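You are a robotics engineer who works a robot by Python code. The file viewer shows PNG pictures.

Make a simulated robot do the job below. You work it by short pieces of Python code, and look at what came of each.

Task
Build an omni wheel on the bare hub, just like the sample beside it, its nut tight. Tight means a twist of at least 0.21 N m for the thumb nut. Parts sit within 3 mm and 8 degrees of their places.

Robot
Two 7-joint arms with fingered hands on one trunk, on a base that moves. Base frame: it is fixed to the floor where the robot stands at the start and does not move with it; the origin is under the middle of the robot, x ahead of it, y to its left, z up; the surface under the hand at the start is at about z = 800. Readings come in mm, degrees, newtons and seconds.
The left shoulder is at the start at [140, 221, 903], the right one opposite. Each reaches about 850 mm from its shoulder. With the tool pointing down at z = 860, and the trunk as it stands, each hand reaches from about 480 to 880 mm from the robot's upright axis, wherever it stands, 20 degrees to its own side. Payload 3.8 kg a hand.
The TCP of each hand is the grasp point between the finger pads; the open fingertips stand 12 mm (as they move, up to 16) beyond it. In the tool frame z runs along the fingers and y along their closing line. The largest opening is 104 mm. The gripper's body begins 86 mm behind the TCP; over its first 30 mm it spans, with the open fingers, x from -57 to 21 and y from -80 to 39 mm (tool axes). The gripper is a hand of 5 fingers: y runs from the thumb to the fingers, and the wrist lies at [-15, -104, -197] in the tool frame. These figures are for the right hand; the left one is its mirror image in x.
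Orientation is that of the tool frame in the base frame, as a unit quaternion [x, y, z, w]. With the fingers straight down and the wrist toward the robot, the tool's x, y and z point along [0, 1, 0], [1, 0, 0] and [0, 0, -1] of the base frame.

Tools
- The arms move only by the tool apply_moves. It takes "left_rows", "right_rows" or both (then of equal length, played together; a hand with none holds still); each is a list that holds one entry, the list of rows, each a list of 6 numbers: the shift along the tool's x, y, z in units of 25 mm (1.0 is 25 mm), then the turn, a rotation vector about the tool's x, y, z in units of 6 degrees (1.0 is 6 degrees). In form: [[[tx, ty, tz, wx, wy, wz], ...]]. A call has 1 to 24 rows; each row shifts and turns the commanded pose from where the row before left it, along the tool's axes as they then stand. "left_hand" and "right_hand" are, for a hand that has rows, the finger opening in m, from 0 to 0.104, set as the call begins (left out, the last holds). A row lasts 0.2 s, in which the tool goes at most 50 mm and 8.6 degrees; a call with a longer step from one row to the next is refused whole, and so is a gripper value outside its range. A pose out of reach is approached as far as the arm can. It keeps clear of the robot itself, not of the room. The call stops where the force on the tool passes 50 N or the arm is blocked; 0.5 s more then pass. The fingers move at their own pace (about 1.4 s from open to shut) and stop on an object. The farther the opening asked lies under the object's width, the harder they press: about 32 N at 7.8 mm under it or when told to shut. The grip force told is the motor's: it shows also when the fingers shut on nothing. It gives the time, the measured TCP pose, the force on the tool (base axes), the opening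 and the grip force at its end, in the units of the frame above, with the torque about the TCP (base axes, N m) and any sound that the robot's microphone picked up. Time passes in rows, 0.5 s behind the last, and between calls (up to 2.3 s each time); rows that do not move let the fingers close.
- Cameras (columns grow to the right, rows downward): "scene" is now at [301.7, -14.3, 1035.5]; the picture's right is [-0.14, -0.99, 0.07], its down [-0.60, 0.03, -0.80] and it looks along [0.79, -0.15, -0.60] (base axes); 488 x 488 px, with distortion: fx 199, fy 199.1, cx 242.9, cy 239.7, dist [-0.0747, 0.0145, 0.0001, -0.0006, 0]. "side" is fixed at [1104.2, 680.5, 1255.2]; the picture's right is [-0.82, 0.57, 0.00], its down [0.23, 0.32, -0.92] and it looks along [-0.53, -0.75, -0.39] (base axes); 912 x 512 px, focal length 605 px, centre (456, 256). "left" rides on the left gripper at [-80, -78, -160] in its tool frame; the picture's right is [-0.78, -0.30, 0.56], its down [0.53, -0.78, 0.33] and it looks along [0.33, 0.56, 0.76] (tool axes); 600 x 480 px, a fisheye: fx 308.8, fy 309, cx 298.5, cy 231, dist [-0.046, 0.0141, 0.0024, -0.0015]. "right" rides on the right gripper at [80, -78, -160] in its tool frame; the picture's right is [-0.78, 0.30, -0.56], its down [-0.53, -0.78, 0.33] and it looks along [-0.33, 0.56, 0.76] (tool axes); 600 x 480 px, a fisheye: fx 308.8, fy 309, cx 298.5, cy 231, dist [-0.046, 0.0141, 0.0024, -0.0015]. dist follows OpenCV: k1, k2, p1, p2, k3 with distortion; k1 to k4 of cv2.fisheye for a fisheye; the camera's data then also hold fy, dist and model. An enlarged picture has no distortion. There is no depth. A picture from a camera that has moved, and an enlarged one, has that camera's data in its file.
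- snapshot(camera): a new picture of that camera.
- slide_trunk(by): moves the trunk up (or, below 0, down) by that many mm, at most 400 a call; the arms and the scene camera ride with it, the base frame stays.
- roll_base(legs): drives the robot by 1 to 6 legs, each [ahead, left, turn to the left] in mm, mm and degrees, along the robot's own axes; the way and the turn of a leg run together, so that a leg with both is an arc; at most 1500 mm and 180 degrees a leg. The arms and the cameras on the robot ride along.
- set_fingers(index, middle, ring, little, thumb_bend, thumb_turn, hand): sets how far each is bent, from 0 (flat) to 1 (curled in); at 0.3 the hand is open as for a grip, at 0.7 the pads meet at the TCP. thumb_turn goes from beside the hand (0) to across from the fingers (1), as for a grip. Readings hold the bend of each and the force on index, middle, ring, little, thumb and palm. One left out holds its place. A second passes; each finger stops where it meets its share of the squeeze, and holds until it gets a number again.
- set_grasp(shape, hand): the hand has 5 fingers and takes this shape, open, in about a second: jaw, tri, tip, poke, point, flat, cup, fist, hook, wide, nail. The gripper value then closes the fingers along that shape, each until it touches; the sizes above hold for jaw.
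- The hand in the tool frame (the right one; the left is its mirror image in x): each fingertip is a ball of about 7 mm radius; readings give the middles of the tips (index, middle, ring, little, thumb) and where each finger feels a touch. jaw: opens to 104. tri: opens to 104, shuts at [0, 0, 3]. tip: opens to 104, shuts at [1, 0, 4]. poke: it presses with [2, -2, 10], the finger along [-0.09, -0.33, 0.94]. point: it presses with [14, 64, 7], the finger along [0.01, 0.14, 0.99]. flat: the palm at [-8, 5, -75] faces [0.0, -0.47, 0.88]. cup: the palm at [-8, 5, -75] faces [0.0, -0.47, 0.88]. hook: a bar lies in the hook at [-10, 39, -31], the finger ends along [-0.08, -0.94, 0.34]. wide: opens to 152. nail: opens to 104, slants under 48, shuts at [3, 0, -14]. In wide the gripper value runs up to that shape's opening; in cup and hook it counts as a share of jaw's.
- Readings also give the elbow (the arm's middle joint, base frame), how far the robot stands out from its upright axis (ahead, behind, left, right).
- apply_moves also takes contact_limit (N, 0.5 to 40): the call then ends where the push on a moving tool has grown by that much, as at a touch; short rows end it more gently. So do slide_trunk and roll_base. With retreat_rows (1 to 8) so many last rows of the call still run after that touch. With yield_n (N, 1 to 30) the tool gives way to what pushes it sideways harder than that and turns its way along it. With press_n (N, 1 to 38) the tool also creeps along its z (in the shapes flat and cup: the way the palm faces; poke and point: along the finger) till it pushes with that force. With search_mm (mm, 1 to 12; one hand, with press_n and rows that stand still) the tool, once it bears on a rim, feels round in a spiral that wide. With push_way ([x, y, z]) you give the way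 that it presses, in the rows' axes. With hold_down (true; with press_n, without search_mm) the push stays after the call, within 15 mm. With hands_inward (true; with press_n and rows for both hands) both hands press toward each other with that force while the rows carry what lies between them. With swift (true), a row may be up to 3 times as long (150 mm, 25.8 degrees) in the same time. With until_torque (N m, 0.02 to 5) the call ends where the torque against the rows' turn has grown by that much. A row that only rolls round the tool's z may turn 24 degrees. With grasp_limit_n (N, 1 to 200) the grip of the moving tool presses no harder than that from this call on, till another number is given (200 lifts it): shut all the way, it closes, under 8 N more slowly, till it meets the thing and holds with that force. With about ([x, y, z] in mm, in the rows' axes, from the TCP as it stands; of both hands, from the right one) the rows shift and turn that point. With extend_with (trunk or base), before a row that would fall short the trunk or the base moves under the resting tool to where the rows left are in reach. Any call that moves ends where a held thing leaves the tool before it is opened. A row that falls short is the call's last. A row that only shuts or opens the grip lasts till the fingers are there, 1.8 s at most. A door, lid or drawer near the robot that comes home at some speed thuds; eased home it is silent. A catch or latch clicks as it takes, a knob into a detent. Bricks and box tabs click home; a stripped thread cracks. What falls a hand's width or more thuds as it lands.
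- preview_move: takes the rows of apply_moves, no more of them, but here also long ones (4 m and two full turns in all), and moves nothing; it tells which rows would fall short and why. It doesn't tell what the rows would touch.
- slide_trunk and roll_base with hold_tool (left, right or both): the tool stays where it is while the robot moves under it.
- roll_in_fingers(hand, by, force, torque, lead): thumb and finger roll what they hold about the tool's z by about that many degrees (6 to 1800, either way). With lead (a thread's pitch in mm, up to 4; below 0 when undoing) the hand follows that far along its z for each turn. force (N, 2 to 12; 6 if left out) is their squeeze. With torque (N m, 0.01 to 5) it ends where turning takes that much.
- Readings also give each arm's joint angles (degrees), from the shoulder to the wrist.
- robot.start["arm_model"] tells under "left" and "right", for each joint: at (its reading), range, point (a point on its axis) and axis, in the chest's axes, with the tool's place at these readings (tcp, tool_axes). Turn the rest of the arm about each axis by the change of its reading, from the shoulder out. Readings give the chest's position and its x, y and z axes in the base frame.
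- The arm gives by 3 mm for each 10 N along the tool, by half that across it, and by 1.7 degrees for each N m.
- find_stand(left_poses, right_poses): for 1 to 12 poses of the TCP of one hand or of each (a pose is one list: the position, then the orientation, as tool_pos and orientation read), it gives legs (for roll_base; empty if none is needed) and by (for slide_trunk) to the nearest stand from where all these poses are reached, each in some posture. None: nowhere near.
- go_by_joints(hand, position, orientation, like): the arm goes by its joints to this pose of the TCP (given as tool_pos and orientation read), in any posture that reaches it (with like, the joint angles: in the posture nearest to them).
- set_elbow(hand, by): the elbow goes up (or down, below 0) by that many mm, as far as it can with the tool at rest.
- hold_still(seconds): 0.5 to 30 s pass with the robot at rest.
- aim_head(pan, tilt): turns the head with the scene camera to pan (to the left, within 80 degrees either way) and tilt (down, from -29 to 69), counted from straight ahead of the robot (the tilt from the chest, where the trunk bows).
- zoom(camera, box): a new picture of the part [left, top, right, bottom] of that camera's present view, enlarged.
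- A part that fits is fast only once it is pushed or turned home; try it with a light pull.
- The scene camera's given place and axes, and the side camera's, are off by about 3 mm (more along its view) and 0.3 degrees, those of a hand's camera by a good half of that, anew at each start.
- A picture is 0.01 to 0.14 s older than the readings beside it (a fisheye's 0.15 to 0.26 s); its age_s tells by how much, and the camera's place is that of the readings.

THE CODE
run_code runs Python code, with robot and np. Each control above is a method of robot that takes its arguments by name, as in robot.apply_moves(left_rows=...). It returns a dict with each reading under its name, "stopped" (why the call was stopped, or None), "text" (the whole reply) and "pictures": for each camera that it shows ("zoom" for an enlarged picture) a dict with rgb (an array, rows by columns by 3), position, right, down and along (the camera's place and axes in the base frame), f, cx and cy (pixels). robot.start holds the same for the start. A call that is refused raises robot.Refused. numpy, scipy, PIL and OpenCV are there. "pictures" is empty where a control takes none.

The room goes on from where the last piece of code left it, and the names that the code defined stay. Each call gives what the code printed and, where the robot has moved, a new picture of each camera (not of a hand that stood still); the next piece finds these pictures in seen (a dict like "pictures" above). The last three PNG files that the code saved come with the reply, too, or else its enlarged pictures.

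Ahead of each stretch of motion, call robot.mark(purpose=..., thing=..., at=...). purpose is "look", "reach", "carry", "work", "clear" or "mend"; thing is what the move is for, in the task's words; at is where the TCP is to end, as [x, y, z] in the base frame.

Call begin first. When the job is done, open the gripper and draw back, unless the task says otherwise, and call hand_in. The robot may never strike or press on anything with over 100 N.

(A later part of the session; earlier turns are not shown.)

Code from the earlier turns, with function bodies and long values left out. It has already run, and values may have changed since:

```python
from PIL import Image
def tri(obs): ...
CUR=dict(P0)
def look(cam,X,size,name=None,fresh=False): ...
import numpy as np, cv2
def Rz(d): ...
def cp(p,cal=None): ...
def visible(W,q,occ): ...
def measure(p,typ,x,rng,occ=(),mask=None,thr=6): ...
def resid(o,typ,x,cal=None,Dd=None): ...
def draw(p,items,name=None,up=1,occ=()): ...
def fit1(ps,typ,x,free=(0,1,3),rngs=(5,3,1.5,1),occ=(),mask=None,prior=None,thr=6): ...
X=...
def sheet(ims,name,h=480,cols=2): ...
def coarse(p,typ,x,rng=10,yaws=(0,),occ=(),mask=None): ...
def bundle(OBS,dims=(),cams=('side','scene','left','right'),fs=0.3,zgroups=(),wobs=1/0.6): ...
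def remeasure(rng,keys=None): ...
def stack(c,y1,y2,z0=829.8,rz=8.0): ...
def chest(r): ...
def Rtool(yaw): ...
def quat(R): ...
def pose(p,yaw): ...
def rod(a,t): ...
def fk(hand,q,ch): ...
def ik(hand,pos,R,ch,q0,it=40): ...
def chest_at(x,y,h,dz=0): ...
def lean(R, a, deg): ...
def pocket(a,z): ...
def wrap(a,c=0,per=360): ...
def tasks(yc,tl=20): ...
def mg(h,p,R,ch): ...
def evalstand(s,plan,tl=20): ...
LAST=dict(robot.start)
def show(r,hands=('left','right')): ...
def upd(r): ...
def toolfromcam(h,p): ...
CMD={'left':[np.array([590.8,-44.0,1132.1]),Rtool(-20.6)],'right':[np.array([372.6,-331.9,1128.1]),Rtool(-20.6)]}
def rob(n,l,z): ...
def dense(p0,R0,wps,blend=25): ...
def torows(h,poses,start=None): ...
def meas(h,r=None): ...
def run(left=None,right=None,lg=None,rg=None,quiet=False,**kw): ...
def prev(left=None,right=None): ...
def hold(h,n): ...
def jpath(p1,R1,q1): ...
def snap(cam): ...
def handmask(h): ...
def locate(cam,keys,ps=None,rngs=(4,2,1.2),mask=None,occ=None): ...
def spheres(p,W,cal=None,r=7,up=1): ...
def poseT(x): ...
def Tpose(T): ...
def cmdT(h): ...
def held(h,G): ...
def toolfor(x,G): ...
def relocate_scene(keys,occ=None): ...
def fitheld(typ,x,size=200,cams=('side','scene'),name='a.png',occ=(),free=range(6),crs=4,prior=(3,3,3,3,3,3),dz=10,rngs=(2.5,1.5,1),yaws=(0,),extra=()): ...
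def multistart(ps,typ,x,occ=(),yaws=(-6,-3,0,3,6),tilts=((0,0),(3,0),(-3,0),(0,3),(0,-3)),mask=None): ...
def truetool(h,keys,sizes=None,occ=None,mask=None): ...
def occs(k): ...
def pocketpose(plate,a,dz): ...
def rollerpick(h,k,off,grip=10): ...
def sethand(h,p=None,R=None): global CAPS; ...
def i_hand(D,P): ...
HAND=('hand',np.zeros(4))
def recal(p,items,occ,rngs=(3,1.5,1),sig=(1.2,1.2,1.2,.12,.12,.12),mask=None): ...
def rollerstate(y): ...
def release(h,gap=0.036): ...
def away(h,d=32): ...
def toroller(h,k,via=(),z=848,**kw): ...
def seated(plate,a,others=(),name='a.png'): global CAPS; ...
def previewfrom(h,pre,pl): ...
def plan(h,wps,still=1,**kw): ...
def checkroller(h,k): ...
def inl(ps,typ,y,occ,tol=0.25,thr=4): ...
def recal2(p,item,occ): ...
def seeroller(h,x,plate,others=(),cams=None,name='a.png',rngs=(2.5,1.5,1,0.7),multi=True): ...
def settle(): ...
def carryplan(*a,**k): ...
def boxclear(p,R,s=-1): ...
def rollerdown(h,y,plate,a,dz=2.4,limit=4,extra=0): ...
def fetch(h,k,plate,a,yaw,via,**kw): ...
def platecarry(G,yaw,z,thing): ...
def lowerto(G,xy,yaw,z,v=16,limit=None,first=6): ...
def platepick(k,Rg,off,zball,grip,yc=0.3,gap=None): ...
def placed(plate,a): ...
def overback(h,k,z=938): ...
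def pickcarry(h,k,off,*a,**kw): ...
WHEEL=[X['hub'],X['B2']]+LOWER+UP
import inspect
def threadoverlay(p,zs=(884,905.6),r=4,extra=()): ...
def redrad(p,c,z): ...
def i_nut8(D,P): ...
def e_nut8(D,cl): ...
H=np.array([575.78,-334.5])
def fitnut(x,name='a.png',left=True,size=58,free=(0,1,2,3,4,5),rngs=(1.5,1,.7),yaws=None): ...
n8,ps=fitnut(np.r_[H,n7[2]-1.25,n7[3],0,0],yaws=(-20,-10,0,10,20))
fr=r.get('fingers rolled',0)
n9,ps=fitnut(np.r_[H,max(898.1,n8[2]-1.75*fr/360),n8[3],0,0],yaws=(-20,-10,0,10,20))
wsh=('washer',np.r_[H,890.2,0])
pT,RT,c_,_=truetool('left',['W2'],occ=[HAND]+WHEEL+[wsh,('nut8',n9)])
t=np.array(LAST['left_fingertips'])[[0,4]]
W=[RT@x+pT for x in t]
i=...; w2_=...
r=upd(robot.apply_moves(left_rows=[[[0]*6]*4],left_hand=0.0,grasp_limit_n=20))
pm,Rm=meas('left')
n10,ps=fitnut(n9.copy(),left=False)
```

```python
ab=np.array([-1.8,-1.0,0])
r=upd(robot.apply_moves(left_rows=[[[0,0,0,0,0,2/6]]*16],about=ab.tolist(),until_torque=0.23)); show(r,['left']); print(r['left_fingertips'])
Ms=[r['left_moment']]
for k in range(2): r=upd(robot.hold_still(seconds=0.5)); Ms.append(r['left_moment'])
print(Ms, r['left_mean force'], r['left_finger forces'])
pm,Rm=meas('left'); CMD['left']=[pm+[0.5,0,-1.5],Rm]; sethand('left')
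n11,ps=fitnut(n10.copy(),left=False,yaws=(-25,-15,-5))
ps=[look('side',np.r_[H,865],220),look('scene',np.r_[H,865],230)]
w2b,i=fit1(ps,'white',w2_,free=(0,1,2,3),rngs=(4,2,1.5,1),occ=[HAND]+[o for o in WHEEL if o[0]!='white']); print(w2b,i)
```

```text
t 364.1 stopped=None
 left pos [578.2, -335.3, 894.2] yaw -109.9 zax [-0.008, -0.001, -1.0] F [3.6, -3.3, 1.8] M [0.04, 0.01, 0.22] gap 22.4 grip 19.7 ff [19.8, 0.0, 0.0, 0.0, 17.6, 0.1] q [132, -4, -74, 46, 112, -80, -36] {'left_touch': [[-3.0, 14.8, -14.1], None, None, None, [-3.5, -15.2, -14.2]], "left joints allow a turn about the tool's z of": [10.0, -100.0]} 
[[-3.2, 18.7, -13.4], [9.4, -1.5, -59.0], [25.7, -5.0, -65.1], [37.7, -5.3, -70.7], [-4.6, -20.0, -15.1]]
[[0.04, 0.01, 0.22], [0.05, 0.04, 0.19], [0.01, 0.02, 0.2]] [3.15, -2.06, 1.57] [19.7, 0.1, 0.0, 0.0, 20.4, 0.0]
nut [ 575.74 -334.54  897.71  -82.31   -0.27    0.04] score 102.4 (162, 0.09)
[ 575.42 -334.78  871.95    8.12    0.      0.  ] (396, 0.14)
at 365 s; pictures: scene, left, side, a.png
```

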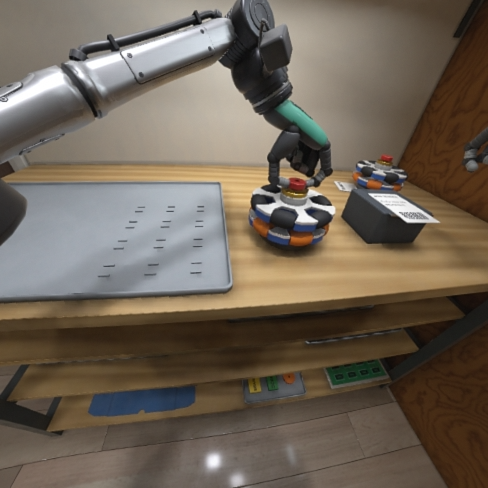

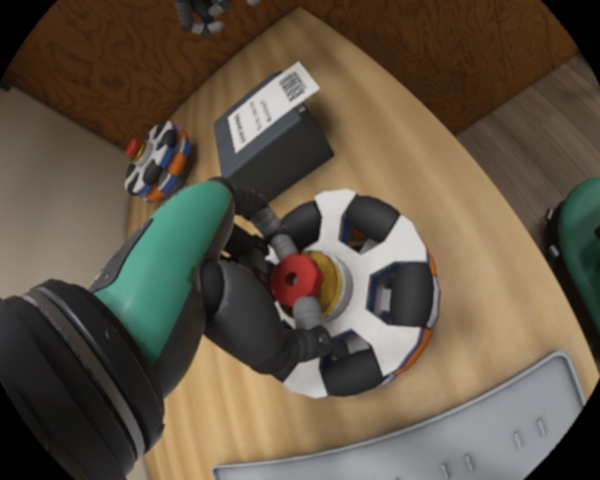

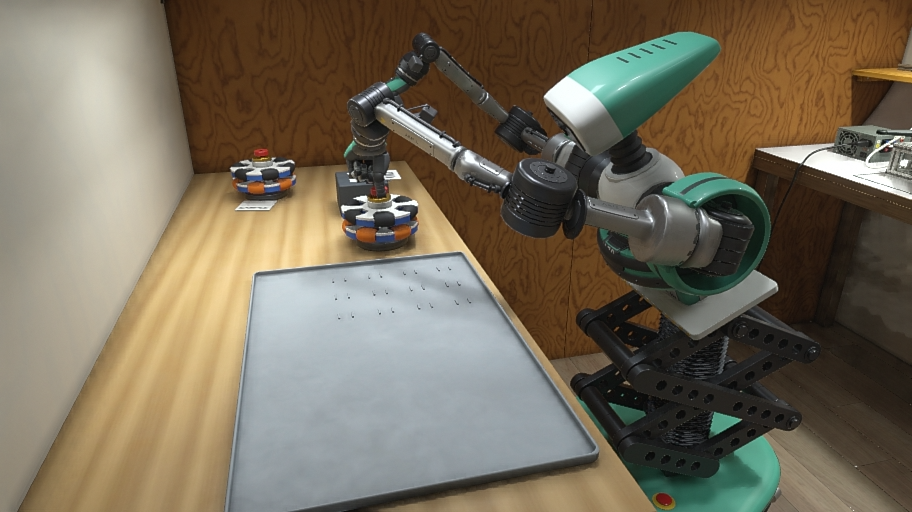

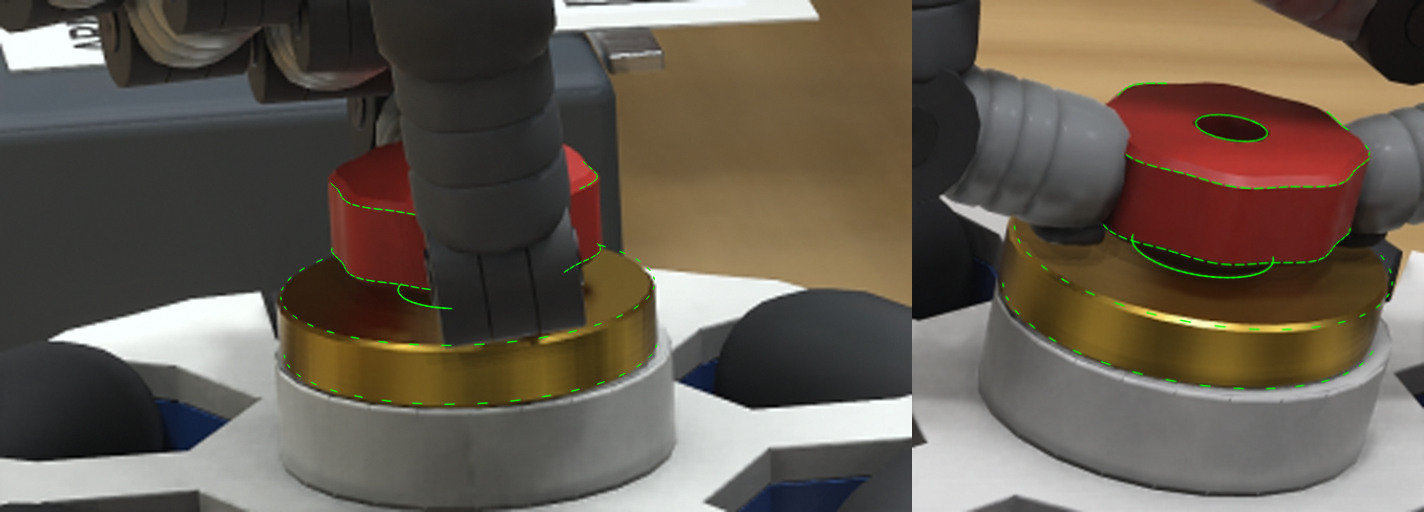

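```python
r=upd(robot.apply_moves(left_rows=[[[0]*6]+[[0,0,0,0,0,-a_/6] for a_ in (6,14,16,10,3)]],left_hand=0.042,about=ab.tolist())); show(r,['left'])
if not r['stopped']:
    r=upd(robot.apply_moves(left_rows=[[[0]*6]*3],left_hand=0.0,grasp_limit_n=22)); show(r,['left']); print(r['left_fingertips'])
    m0=r['left_moment'][2]
    if r['left_grasp_force']>12 and np.linalg.norm(r['left_force'])<8:
        r=upd(robot.apply_moves(left_rows=[[[0,0,0,0,0,2.2/6]]*20],about=ab.tolist(),until_torque=0.27)); show(r,['left']); print(r['left_fingertips'])
        Ms=[r['left_moment']]
        r=upd(robot.hold_still(seconds=0.5)); Ms.append(r['left_moment'])
        print(Ms, r['left_mean force'], r['left_finger forces'])
pm,Rm=meas('left'); CMD['left']=[pm+[0.5,0,-1.5],Rm]; sethand('left')
n12,ps=fitnut(n11.copy(),left=False,yaws=(-40,-30,-20,-10,0))
ps=[look('side',np.r_[H,865],220),look('scene',np.r_[H,865],230)]
w2c,i=fit1(ps,'white',w2b,free=(0,1,2,3),rngs=(4,2,1.5,1),occ=[HAND]+[o for o in WHEEL if o[0]!='white']); print(w2c,i)
```

```text
t 367.7 stopped=None
 left pos [578.3, -333.7, 894.0] yaw -61.3 zax [-0.003, -0.005, -1.0] F [-0.2, 0.5, 0.4] M [-0.03, -0.04, 0.01] gap 42.5 grip 0.0 ff [0.1, 0.1, 0.0, 0.0, 0.1, 0.0] q [143, 5, -91, 71, 96, -66, 30] {"left joints allow a turn about the tool's z of": [60.0, -50.0]} 
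t 369.8 stopped=None
 left pos [580.3, -334.0, 893.7] yaw -61.4 zax [-0.002, -0.009, -1.0] F [2.2, 0.0, 0.9] M [-0.08, -0.04, 0.03] gap 24.0 grip 22.4 ff [18.9, 0.1, 0.0, 0.0, 19.8, 0.1] q [143, 5, -91, 71, 96, -66, 30] {'left_mean force': [0.65, -0.09, -0.05], 'left_touch': [[-0.5, 13.7, -9.8], None, None, None, [-2.8, -15.9, -15.0]], 'right_mean force': [-0.05, 0.1, -0.01], "left joints allow a turn about the tool's z of": [60.0, -50.0]} 
[[-2.9, 19.2, -13.2], [8.9, -2.8, -57.0], [23.7, -6.2, -64.1], [36.1, -6.4, -68.7], [-2.0, -20.7, -15.4]]
t 376.4 stopped=stopped in row 19 (left hand): the torque grew by the amount asked; the commanded pose is now the measured one
 left pos [578.8, -334.4, 892.5] yaw -99.3 zax [-0.002, -0.004, -1.0] F [-1.2, 0.8, 0.2] M [-0.03, -0.02, 0.2] gap 23.4 grip 22.2 ff [20.6, 0.0, 0.0, 0.0, 20.2, 0.0] q [133, 1, -78, 55, 109, -74, -21] {'left_touch': [[-4.8, 14.8, -12.4], None, None, None, [0.1, -15.9, -14.7]], "left joints allow a turn about the tool's z of": [20.0, -90.0], 'stopped in row 19 (left hand)': 'the torque grew by the amount asked; the commanded pose is now the measured one'} 
[[-5.2, 19.2, -14.2], [8.7, -2.2, -59.4], [24.4, -4.7, -66.2], [36.9, -4.6, -71.4], [-0.5, -20.0, -15.2]]
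[[-0.03, -0.02, 0.2], [0.05, -0.01, 0.09]] [-2.09, 0.84, 0.32] [22.9, 0.0, 0.0, 0.0, 20.4, 0.1]
nut [ 575.87 -334.72  897.58  -77.02   -0.31   -0.24] score 90.4 (147, 0.09)
[ 575.28 -334.82  871.8     6.77    0.      0.  ] (371, 0.15)
at 377 s; pictures: scene, left, side, a.png
```

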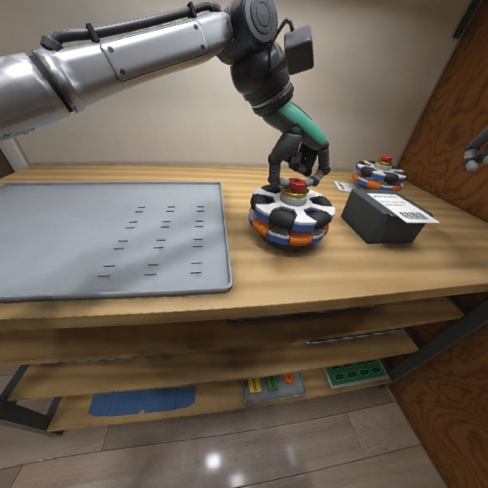

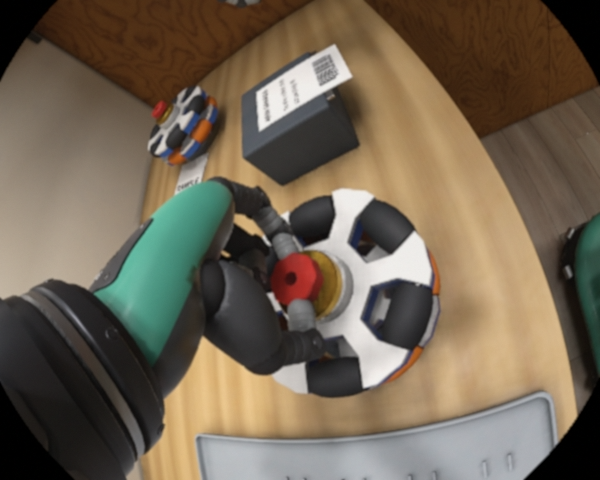

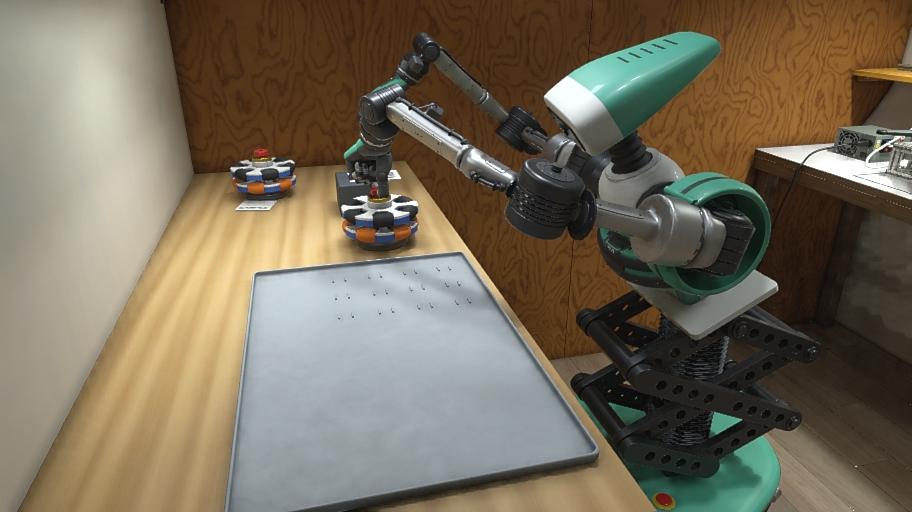

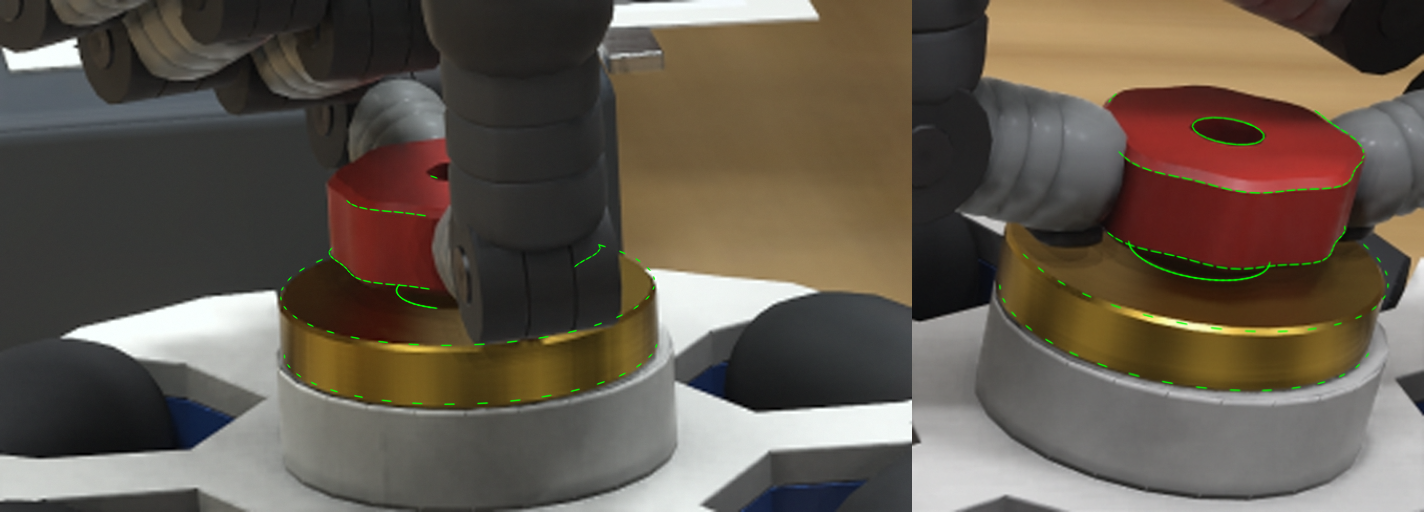

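```python
snap('left'); La=look('left',np.r_[H,906],70); Sa=look('scene',np.r_[H,902],60)
r=upd(robot.apply_moves(left_rows=[[[0,0,0,0,0,2/6]]*5+[[0]*6]],about=ab.tolist(),until_torque=0.34)); show(r,['left']); print(r['left_fingertips'])
Ms=[r['left_moment']]
r=upd(robot.hold_still(seconds=0.5)); Ms.append(r['left_moment'])
print(Ms, r['left_mean force'], r['left_finger forces'])
pm,Rm=meas('left'); CMD['left']=[pm+[0.5,0,-1.5],Rm]; sethand('left')
n13,ps=fitnut(n12.copy(),left=False,yaws=(-15,-8,0),name='b.png')
ps=[look('side',np.r_[H,865],220),look('scene',np.r_[H,865],230)]
w2d,i=fit1(ps,'white',w2c,free=(0,1,2,3),rngs=(4,2,1.5,1),occ=[HAND]+[o for o in WHEEL if o[0]!='white']); print(w2d,i)
snap('left'); Lb=look('left',np.r_[H,906],70); Sb=look('scene',np.r_[H,902],60)
sheet([La['rgb'],Lb['rgb'],Sa['rgb'],Sb['rgb']],'a.png',h=480)
```

```text
t 378.6 stopped=None
 left pos [578.3, -335.3, 892.1] yaw -109.2 zax [-0.005, -0.005, -1.0] F [-0.2, -0.3, 0.8] M [0.03, -0.02, 0.31] gap 23.5 grip 22.3 ff [24.4, 0.0, 0.0, 0.1, 21.9, 0.0] q [133, -3, -79, 47, 116, -78, -36] {'left_touch': [[-4.1, 13.7, -13.4], None, None, None, [-1.1, -15.4, -15.1]], "left joints allow a turn about the tool's z of": [10.0, -100.0]} 
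[[-3.2, 18.4, -13.6], [8.7, -2.2, -59.4], [24.4, -4.7, -66.2], [36.9, -4.6, -71.4], [-2.8, -20.5, -15.4]]
[[0.03, -0.02, 0.31], [0.02, -0.04, 0.32]] [0.61, -0.82, -0.36] [24.2, 0.0, 0.0, 0.0, 22.4, 0.1]
nut [ 575.74 -334.54  897.64  -77.46   -0.31    0.01] score 87.0 (155, 0.12)
[ 575.33 -334.81  871.83    6.46    0.      0.  ] (375, 0.14)
at 379 s; pictures: scene, left, side, b.png, a.png
```

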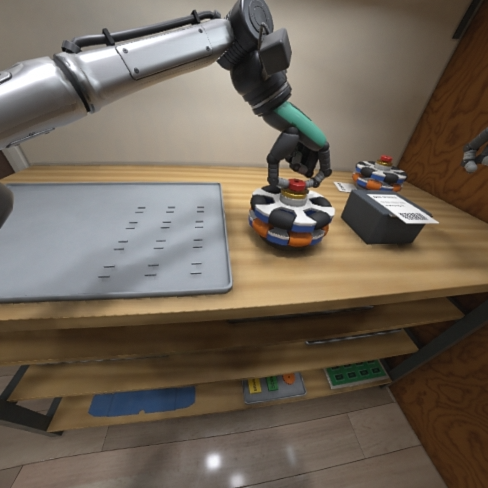

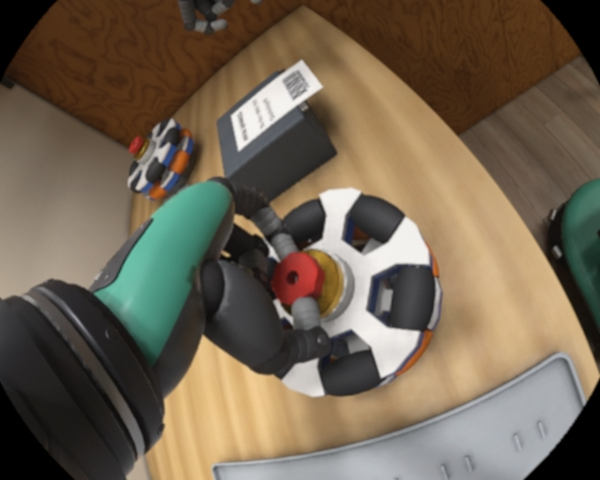

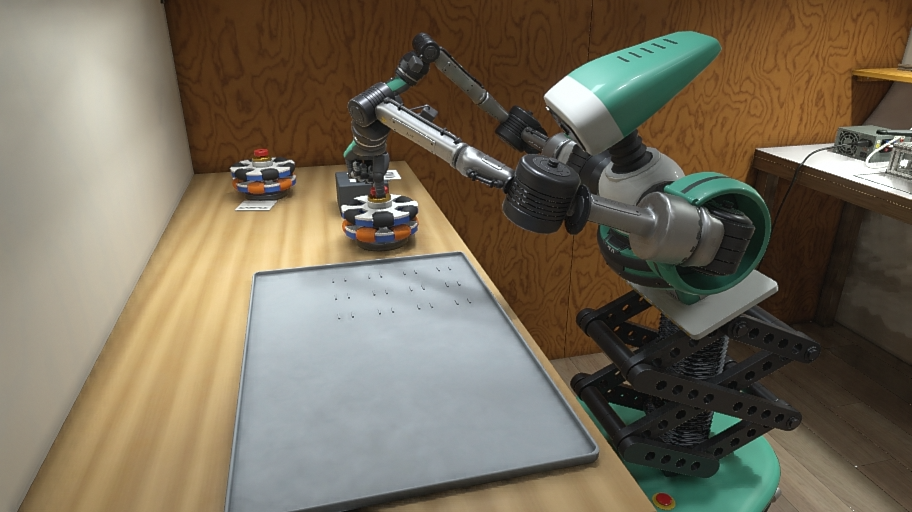

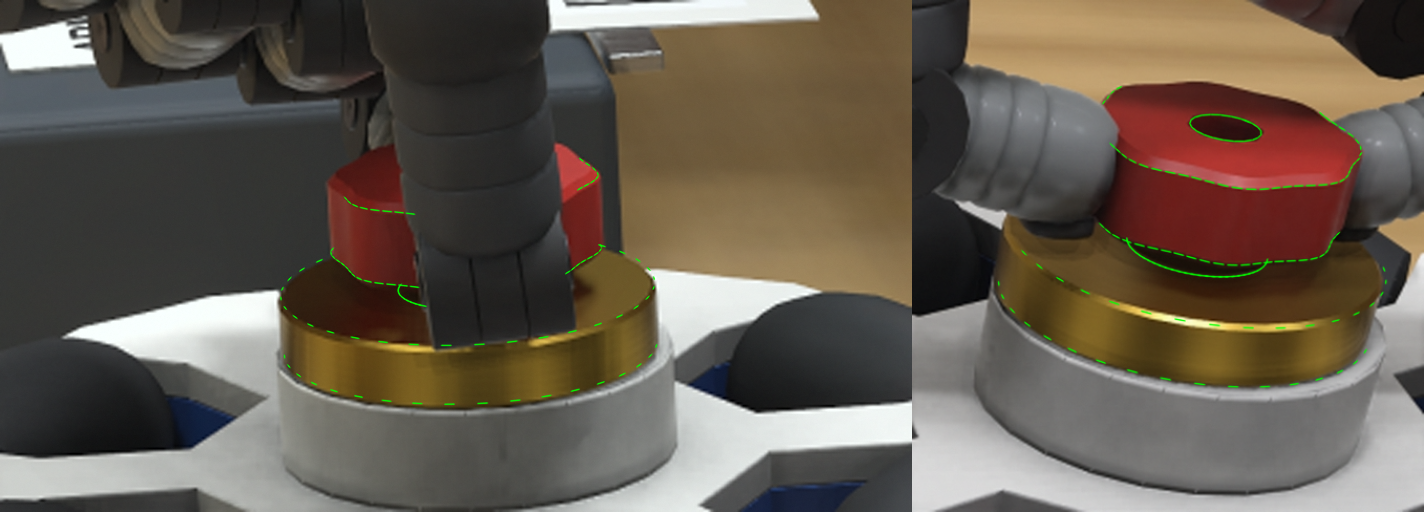

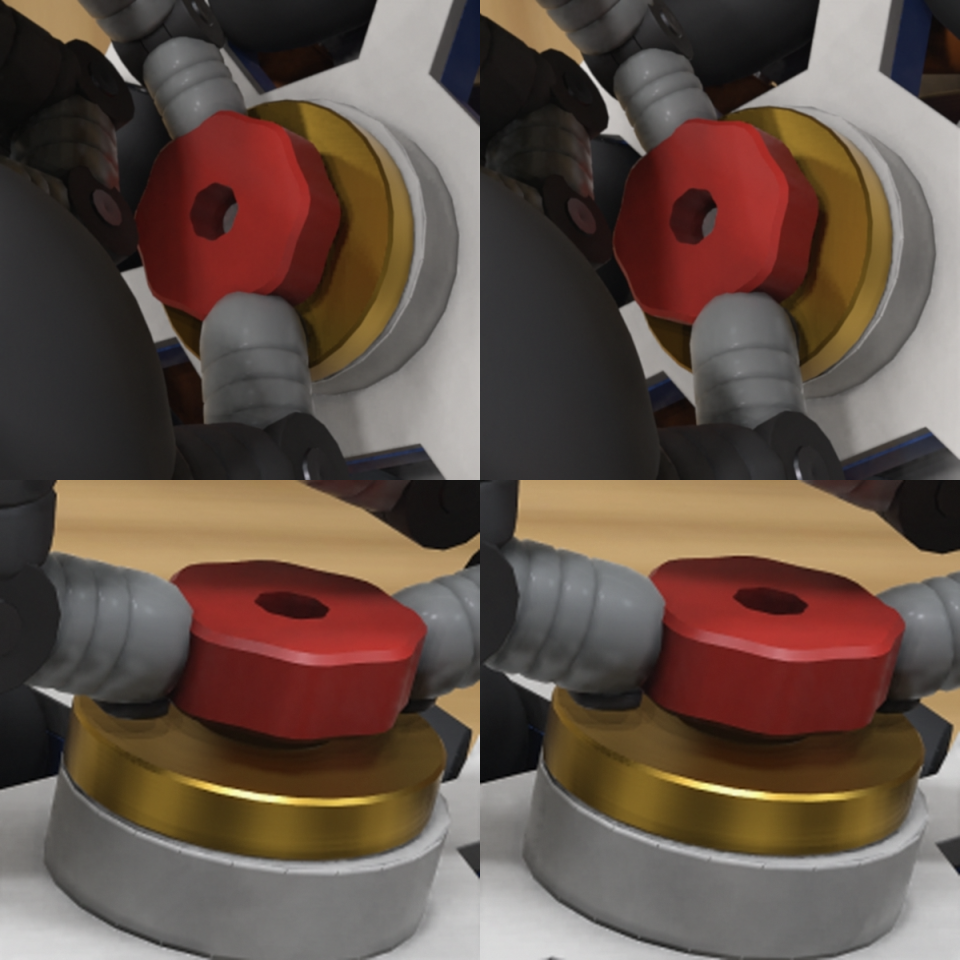

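```python
p0,R0=CMD['left']; pe=np.array([600.,-40,960]); Re=Rtool(-40)
pl=[(p0,R0),(p0,R0)]+plan('left',[(p0+[0,0,45],R0,18),(p0+[2,70,66],Rtool(-92),40),(pe,Re)],v=40,v0=6,v1=8,still=1)
rr=prev(pl[2:-1][::2]+[pl[-1]])
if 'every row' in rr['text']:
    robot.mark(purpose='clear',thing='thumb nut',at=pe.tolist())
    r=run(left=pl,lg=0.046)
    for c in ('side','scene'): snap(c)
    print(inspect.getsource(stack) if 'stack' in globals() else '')
```

```text
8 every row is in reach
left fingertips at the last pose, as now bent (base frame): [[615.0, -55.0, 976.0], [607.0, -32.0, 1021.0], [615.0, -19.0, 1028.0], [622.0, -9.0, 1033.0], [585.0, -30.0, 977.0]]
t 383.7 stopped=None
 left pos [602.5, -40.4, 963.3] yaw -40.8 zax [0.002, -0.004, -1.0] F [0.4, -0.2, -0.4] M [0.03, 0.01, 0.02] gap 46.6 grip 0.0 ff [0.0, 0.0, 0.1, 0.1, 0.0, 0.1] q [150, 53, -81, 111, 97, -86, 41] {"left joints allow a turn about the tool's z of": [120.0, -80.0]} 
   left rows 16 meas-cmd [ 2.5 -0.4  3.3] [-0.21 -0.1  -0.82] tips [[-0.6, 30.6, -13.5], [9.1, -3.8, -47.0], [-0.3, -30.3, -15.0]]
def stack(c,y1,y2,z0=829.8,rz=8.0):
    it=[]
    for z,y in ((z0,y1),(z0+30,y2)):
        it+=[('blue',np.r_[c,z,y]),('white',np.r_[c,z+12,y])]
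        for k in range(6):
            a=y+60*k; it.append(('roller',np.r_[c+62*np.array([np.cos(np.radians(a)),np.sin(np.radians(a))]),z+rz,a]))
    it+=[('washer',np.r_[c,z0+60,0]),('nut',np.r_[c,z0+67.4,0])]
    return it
at 384 s; pictures: scene, left, side
```

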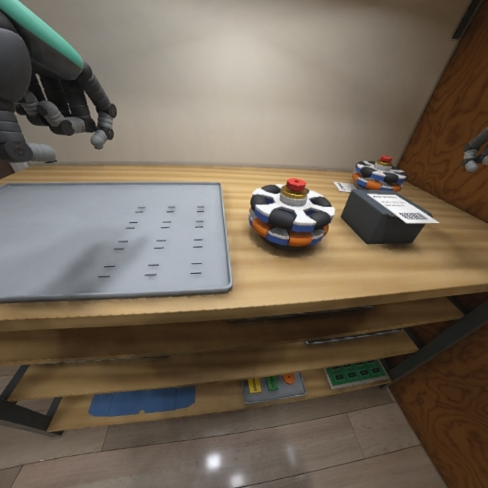

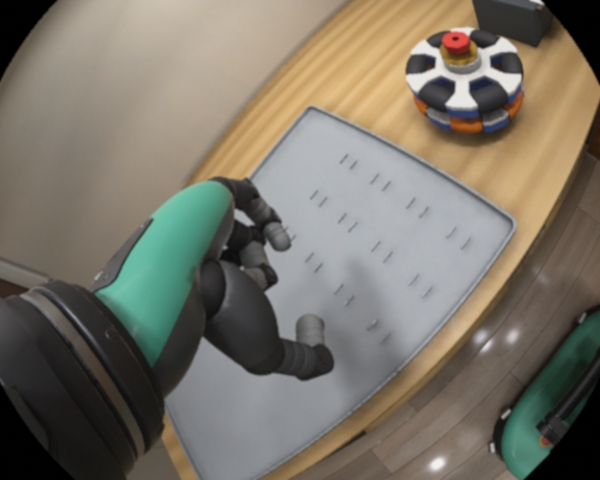

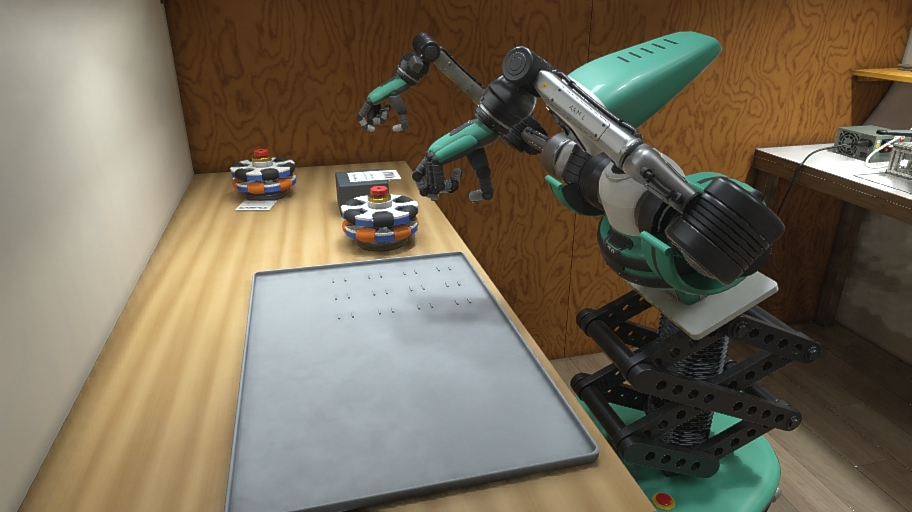

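```python
snap('left')
ps=[look('side',np.r_[H,858],260),look('scene',np.r_[H,858],240),look('left',np.r_[H,858],220)]
for k in ('B1','W1','B2','W2'):
    typ,x=X[k]; x6=np.r_[x[:4],0,0]; x6[3]-=2
    occ=[o for o in WHEEL if not (o[0]==typ and abs(o[1][2]-x[2])<3)]
    y,i=fit1(ps[:2],typ,x6,free=(0,1,2,3),rngs=(3,2,1.2),occ=occ); print(k,'now',y[:4],'before',x[:4],i)
CAPS=[(np.zeros(3),np.ones(3),1,1)]
n14,_=fitnut(n13.copy(),left=False,yaws=(-10,0,10),name='b.png')
sa=tri([(cp(CUR['side']),np.array([263,178.])),(cp(CUR['scene']),np.array([380,176.]))])[0]; print(sa)
qs=[look('side',sa,260),look('scene',sa,260)]
sheet([ps[0]['rgb'],ps[1]['rgb'],qs[0]['rgb'],qs[1]['rgb']],'a.png',h=512); Image.fromarray(ps[2]['rgb']).save('c.png')
```

```text
B1 now [ 575.98 -334.4   830.21  -22.41] before [ 576.19 -334.05  830.21  -20.68] (65, 0.13)
W1 now [ 576.13 -334.29  842.2    37.67] before [ 576.29 -334.49  842.19   39.89] (117, 0.13)
B2 now [ 575.6  -334.56  860.14 -113.53] before [ 576.13 -334.13  860.31 -109.83] (86, 0.17)
W2 now [ 575.32 -334.77  871.85    6.41] before [ 575.37 -334.59  872.23   10.04] (398, 0.15)
nut [ 575.69 -334.45  897.58  -76.68   -0.15    0.09] score 203.5 (291, 0.08)
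[ 660.61 -784.53  847.64]
at 384 s; pictures: b.png, a.png, c.png
```

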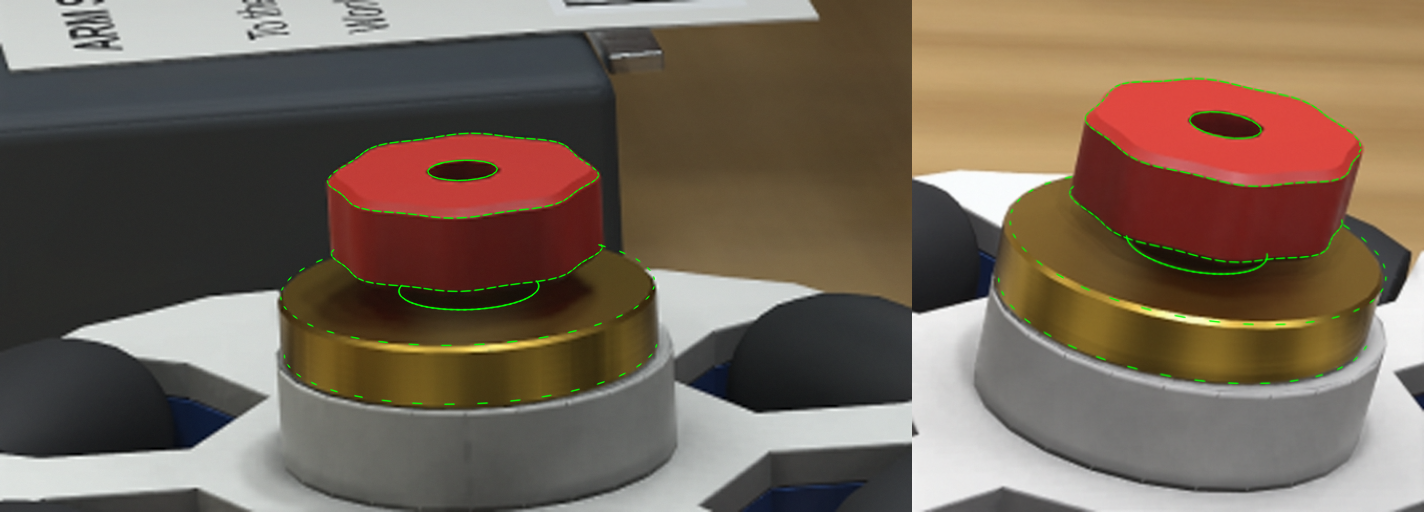

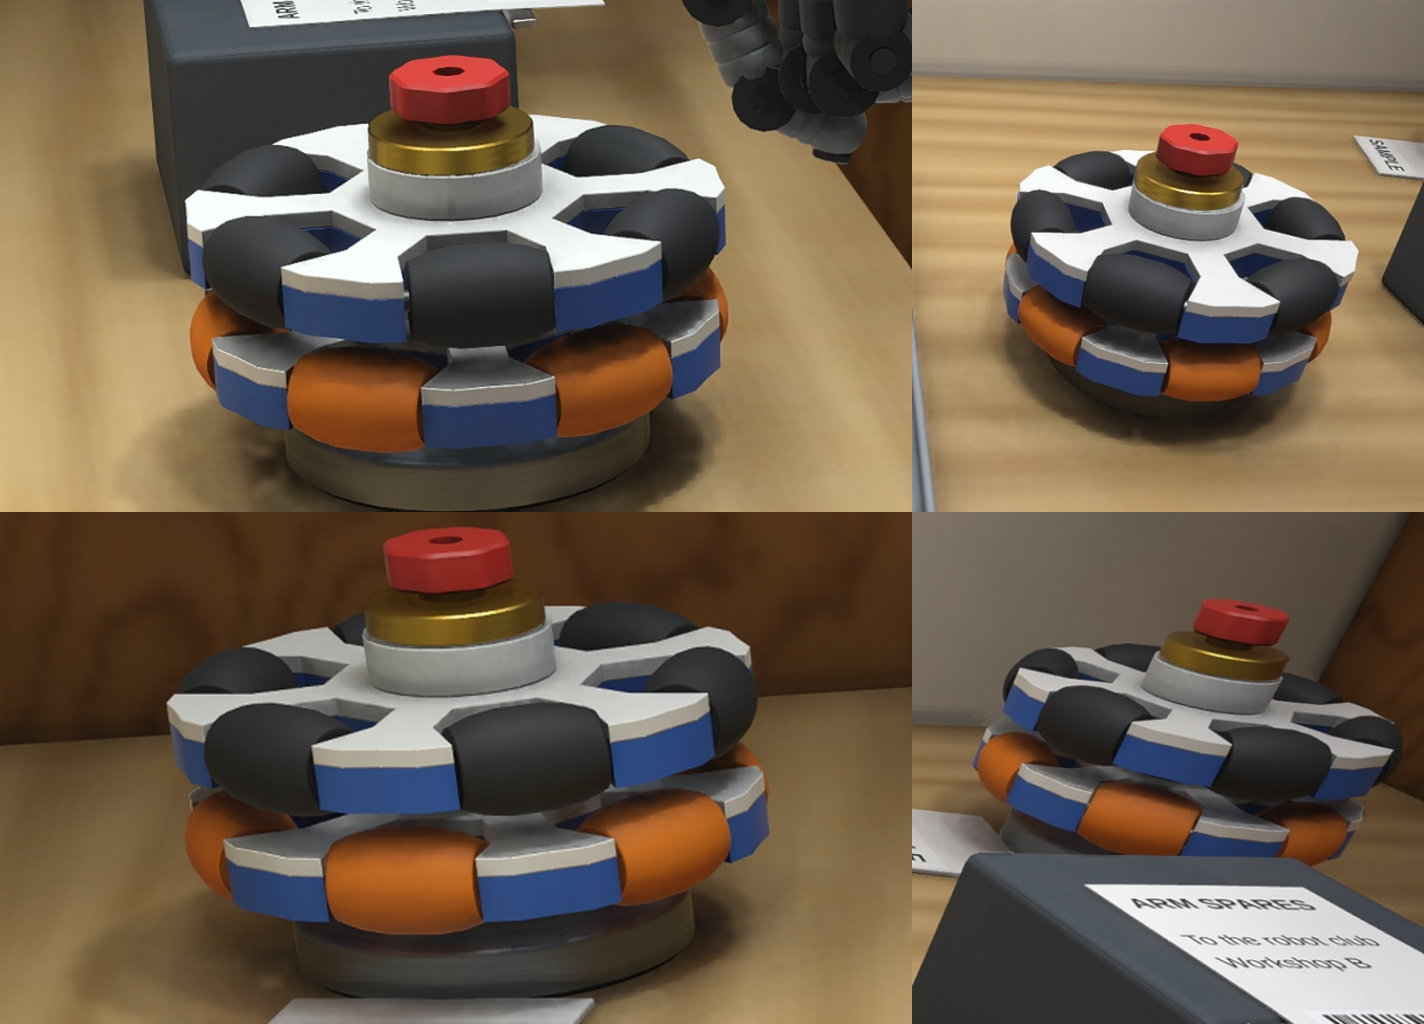

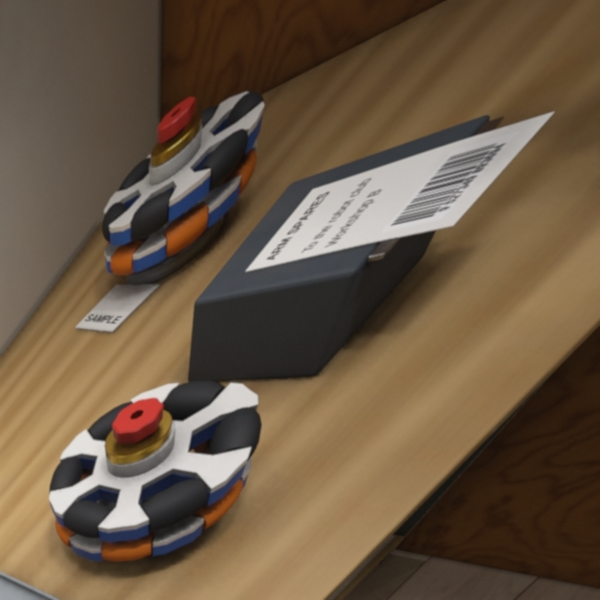

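Request:
hand_in()

```text
Handed in.
```

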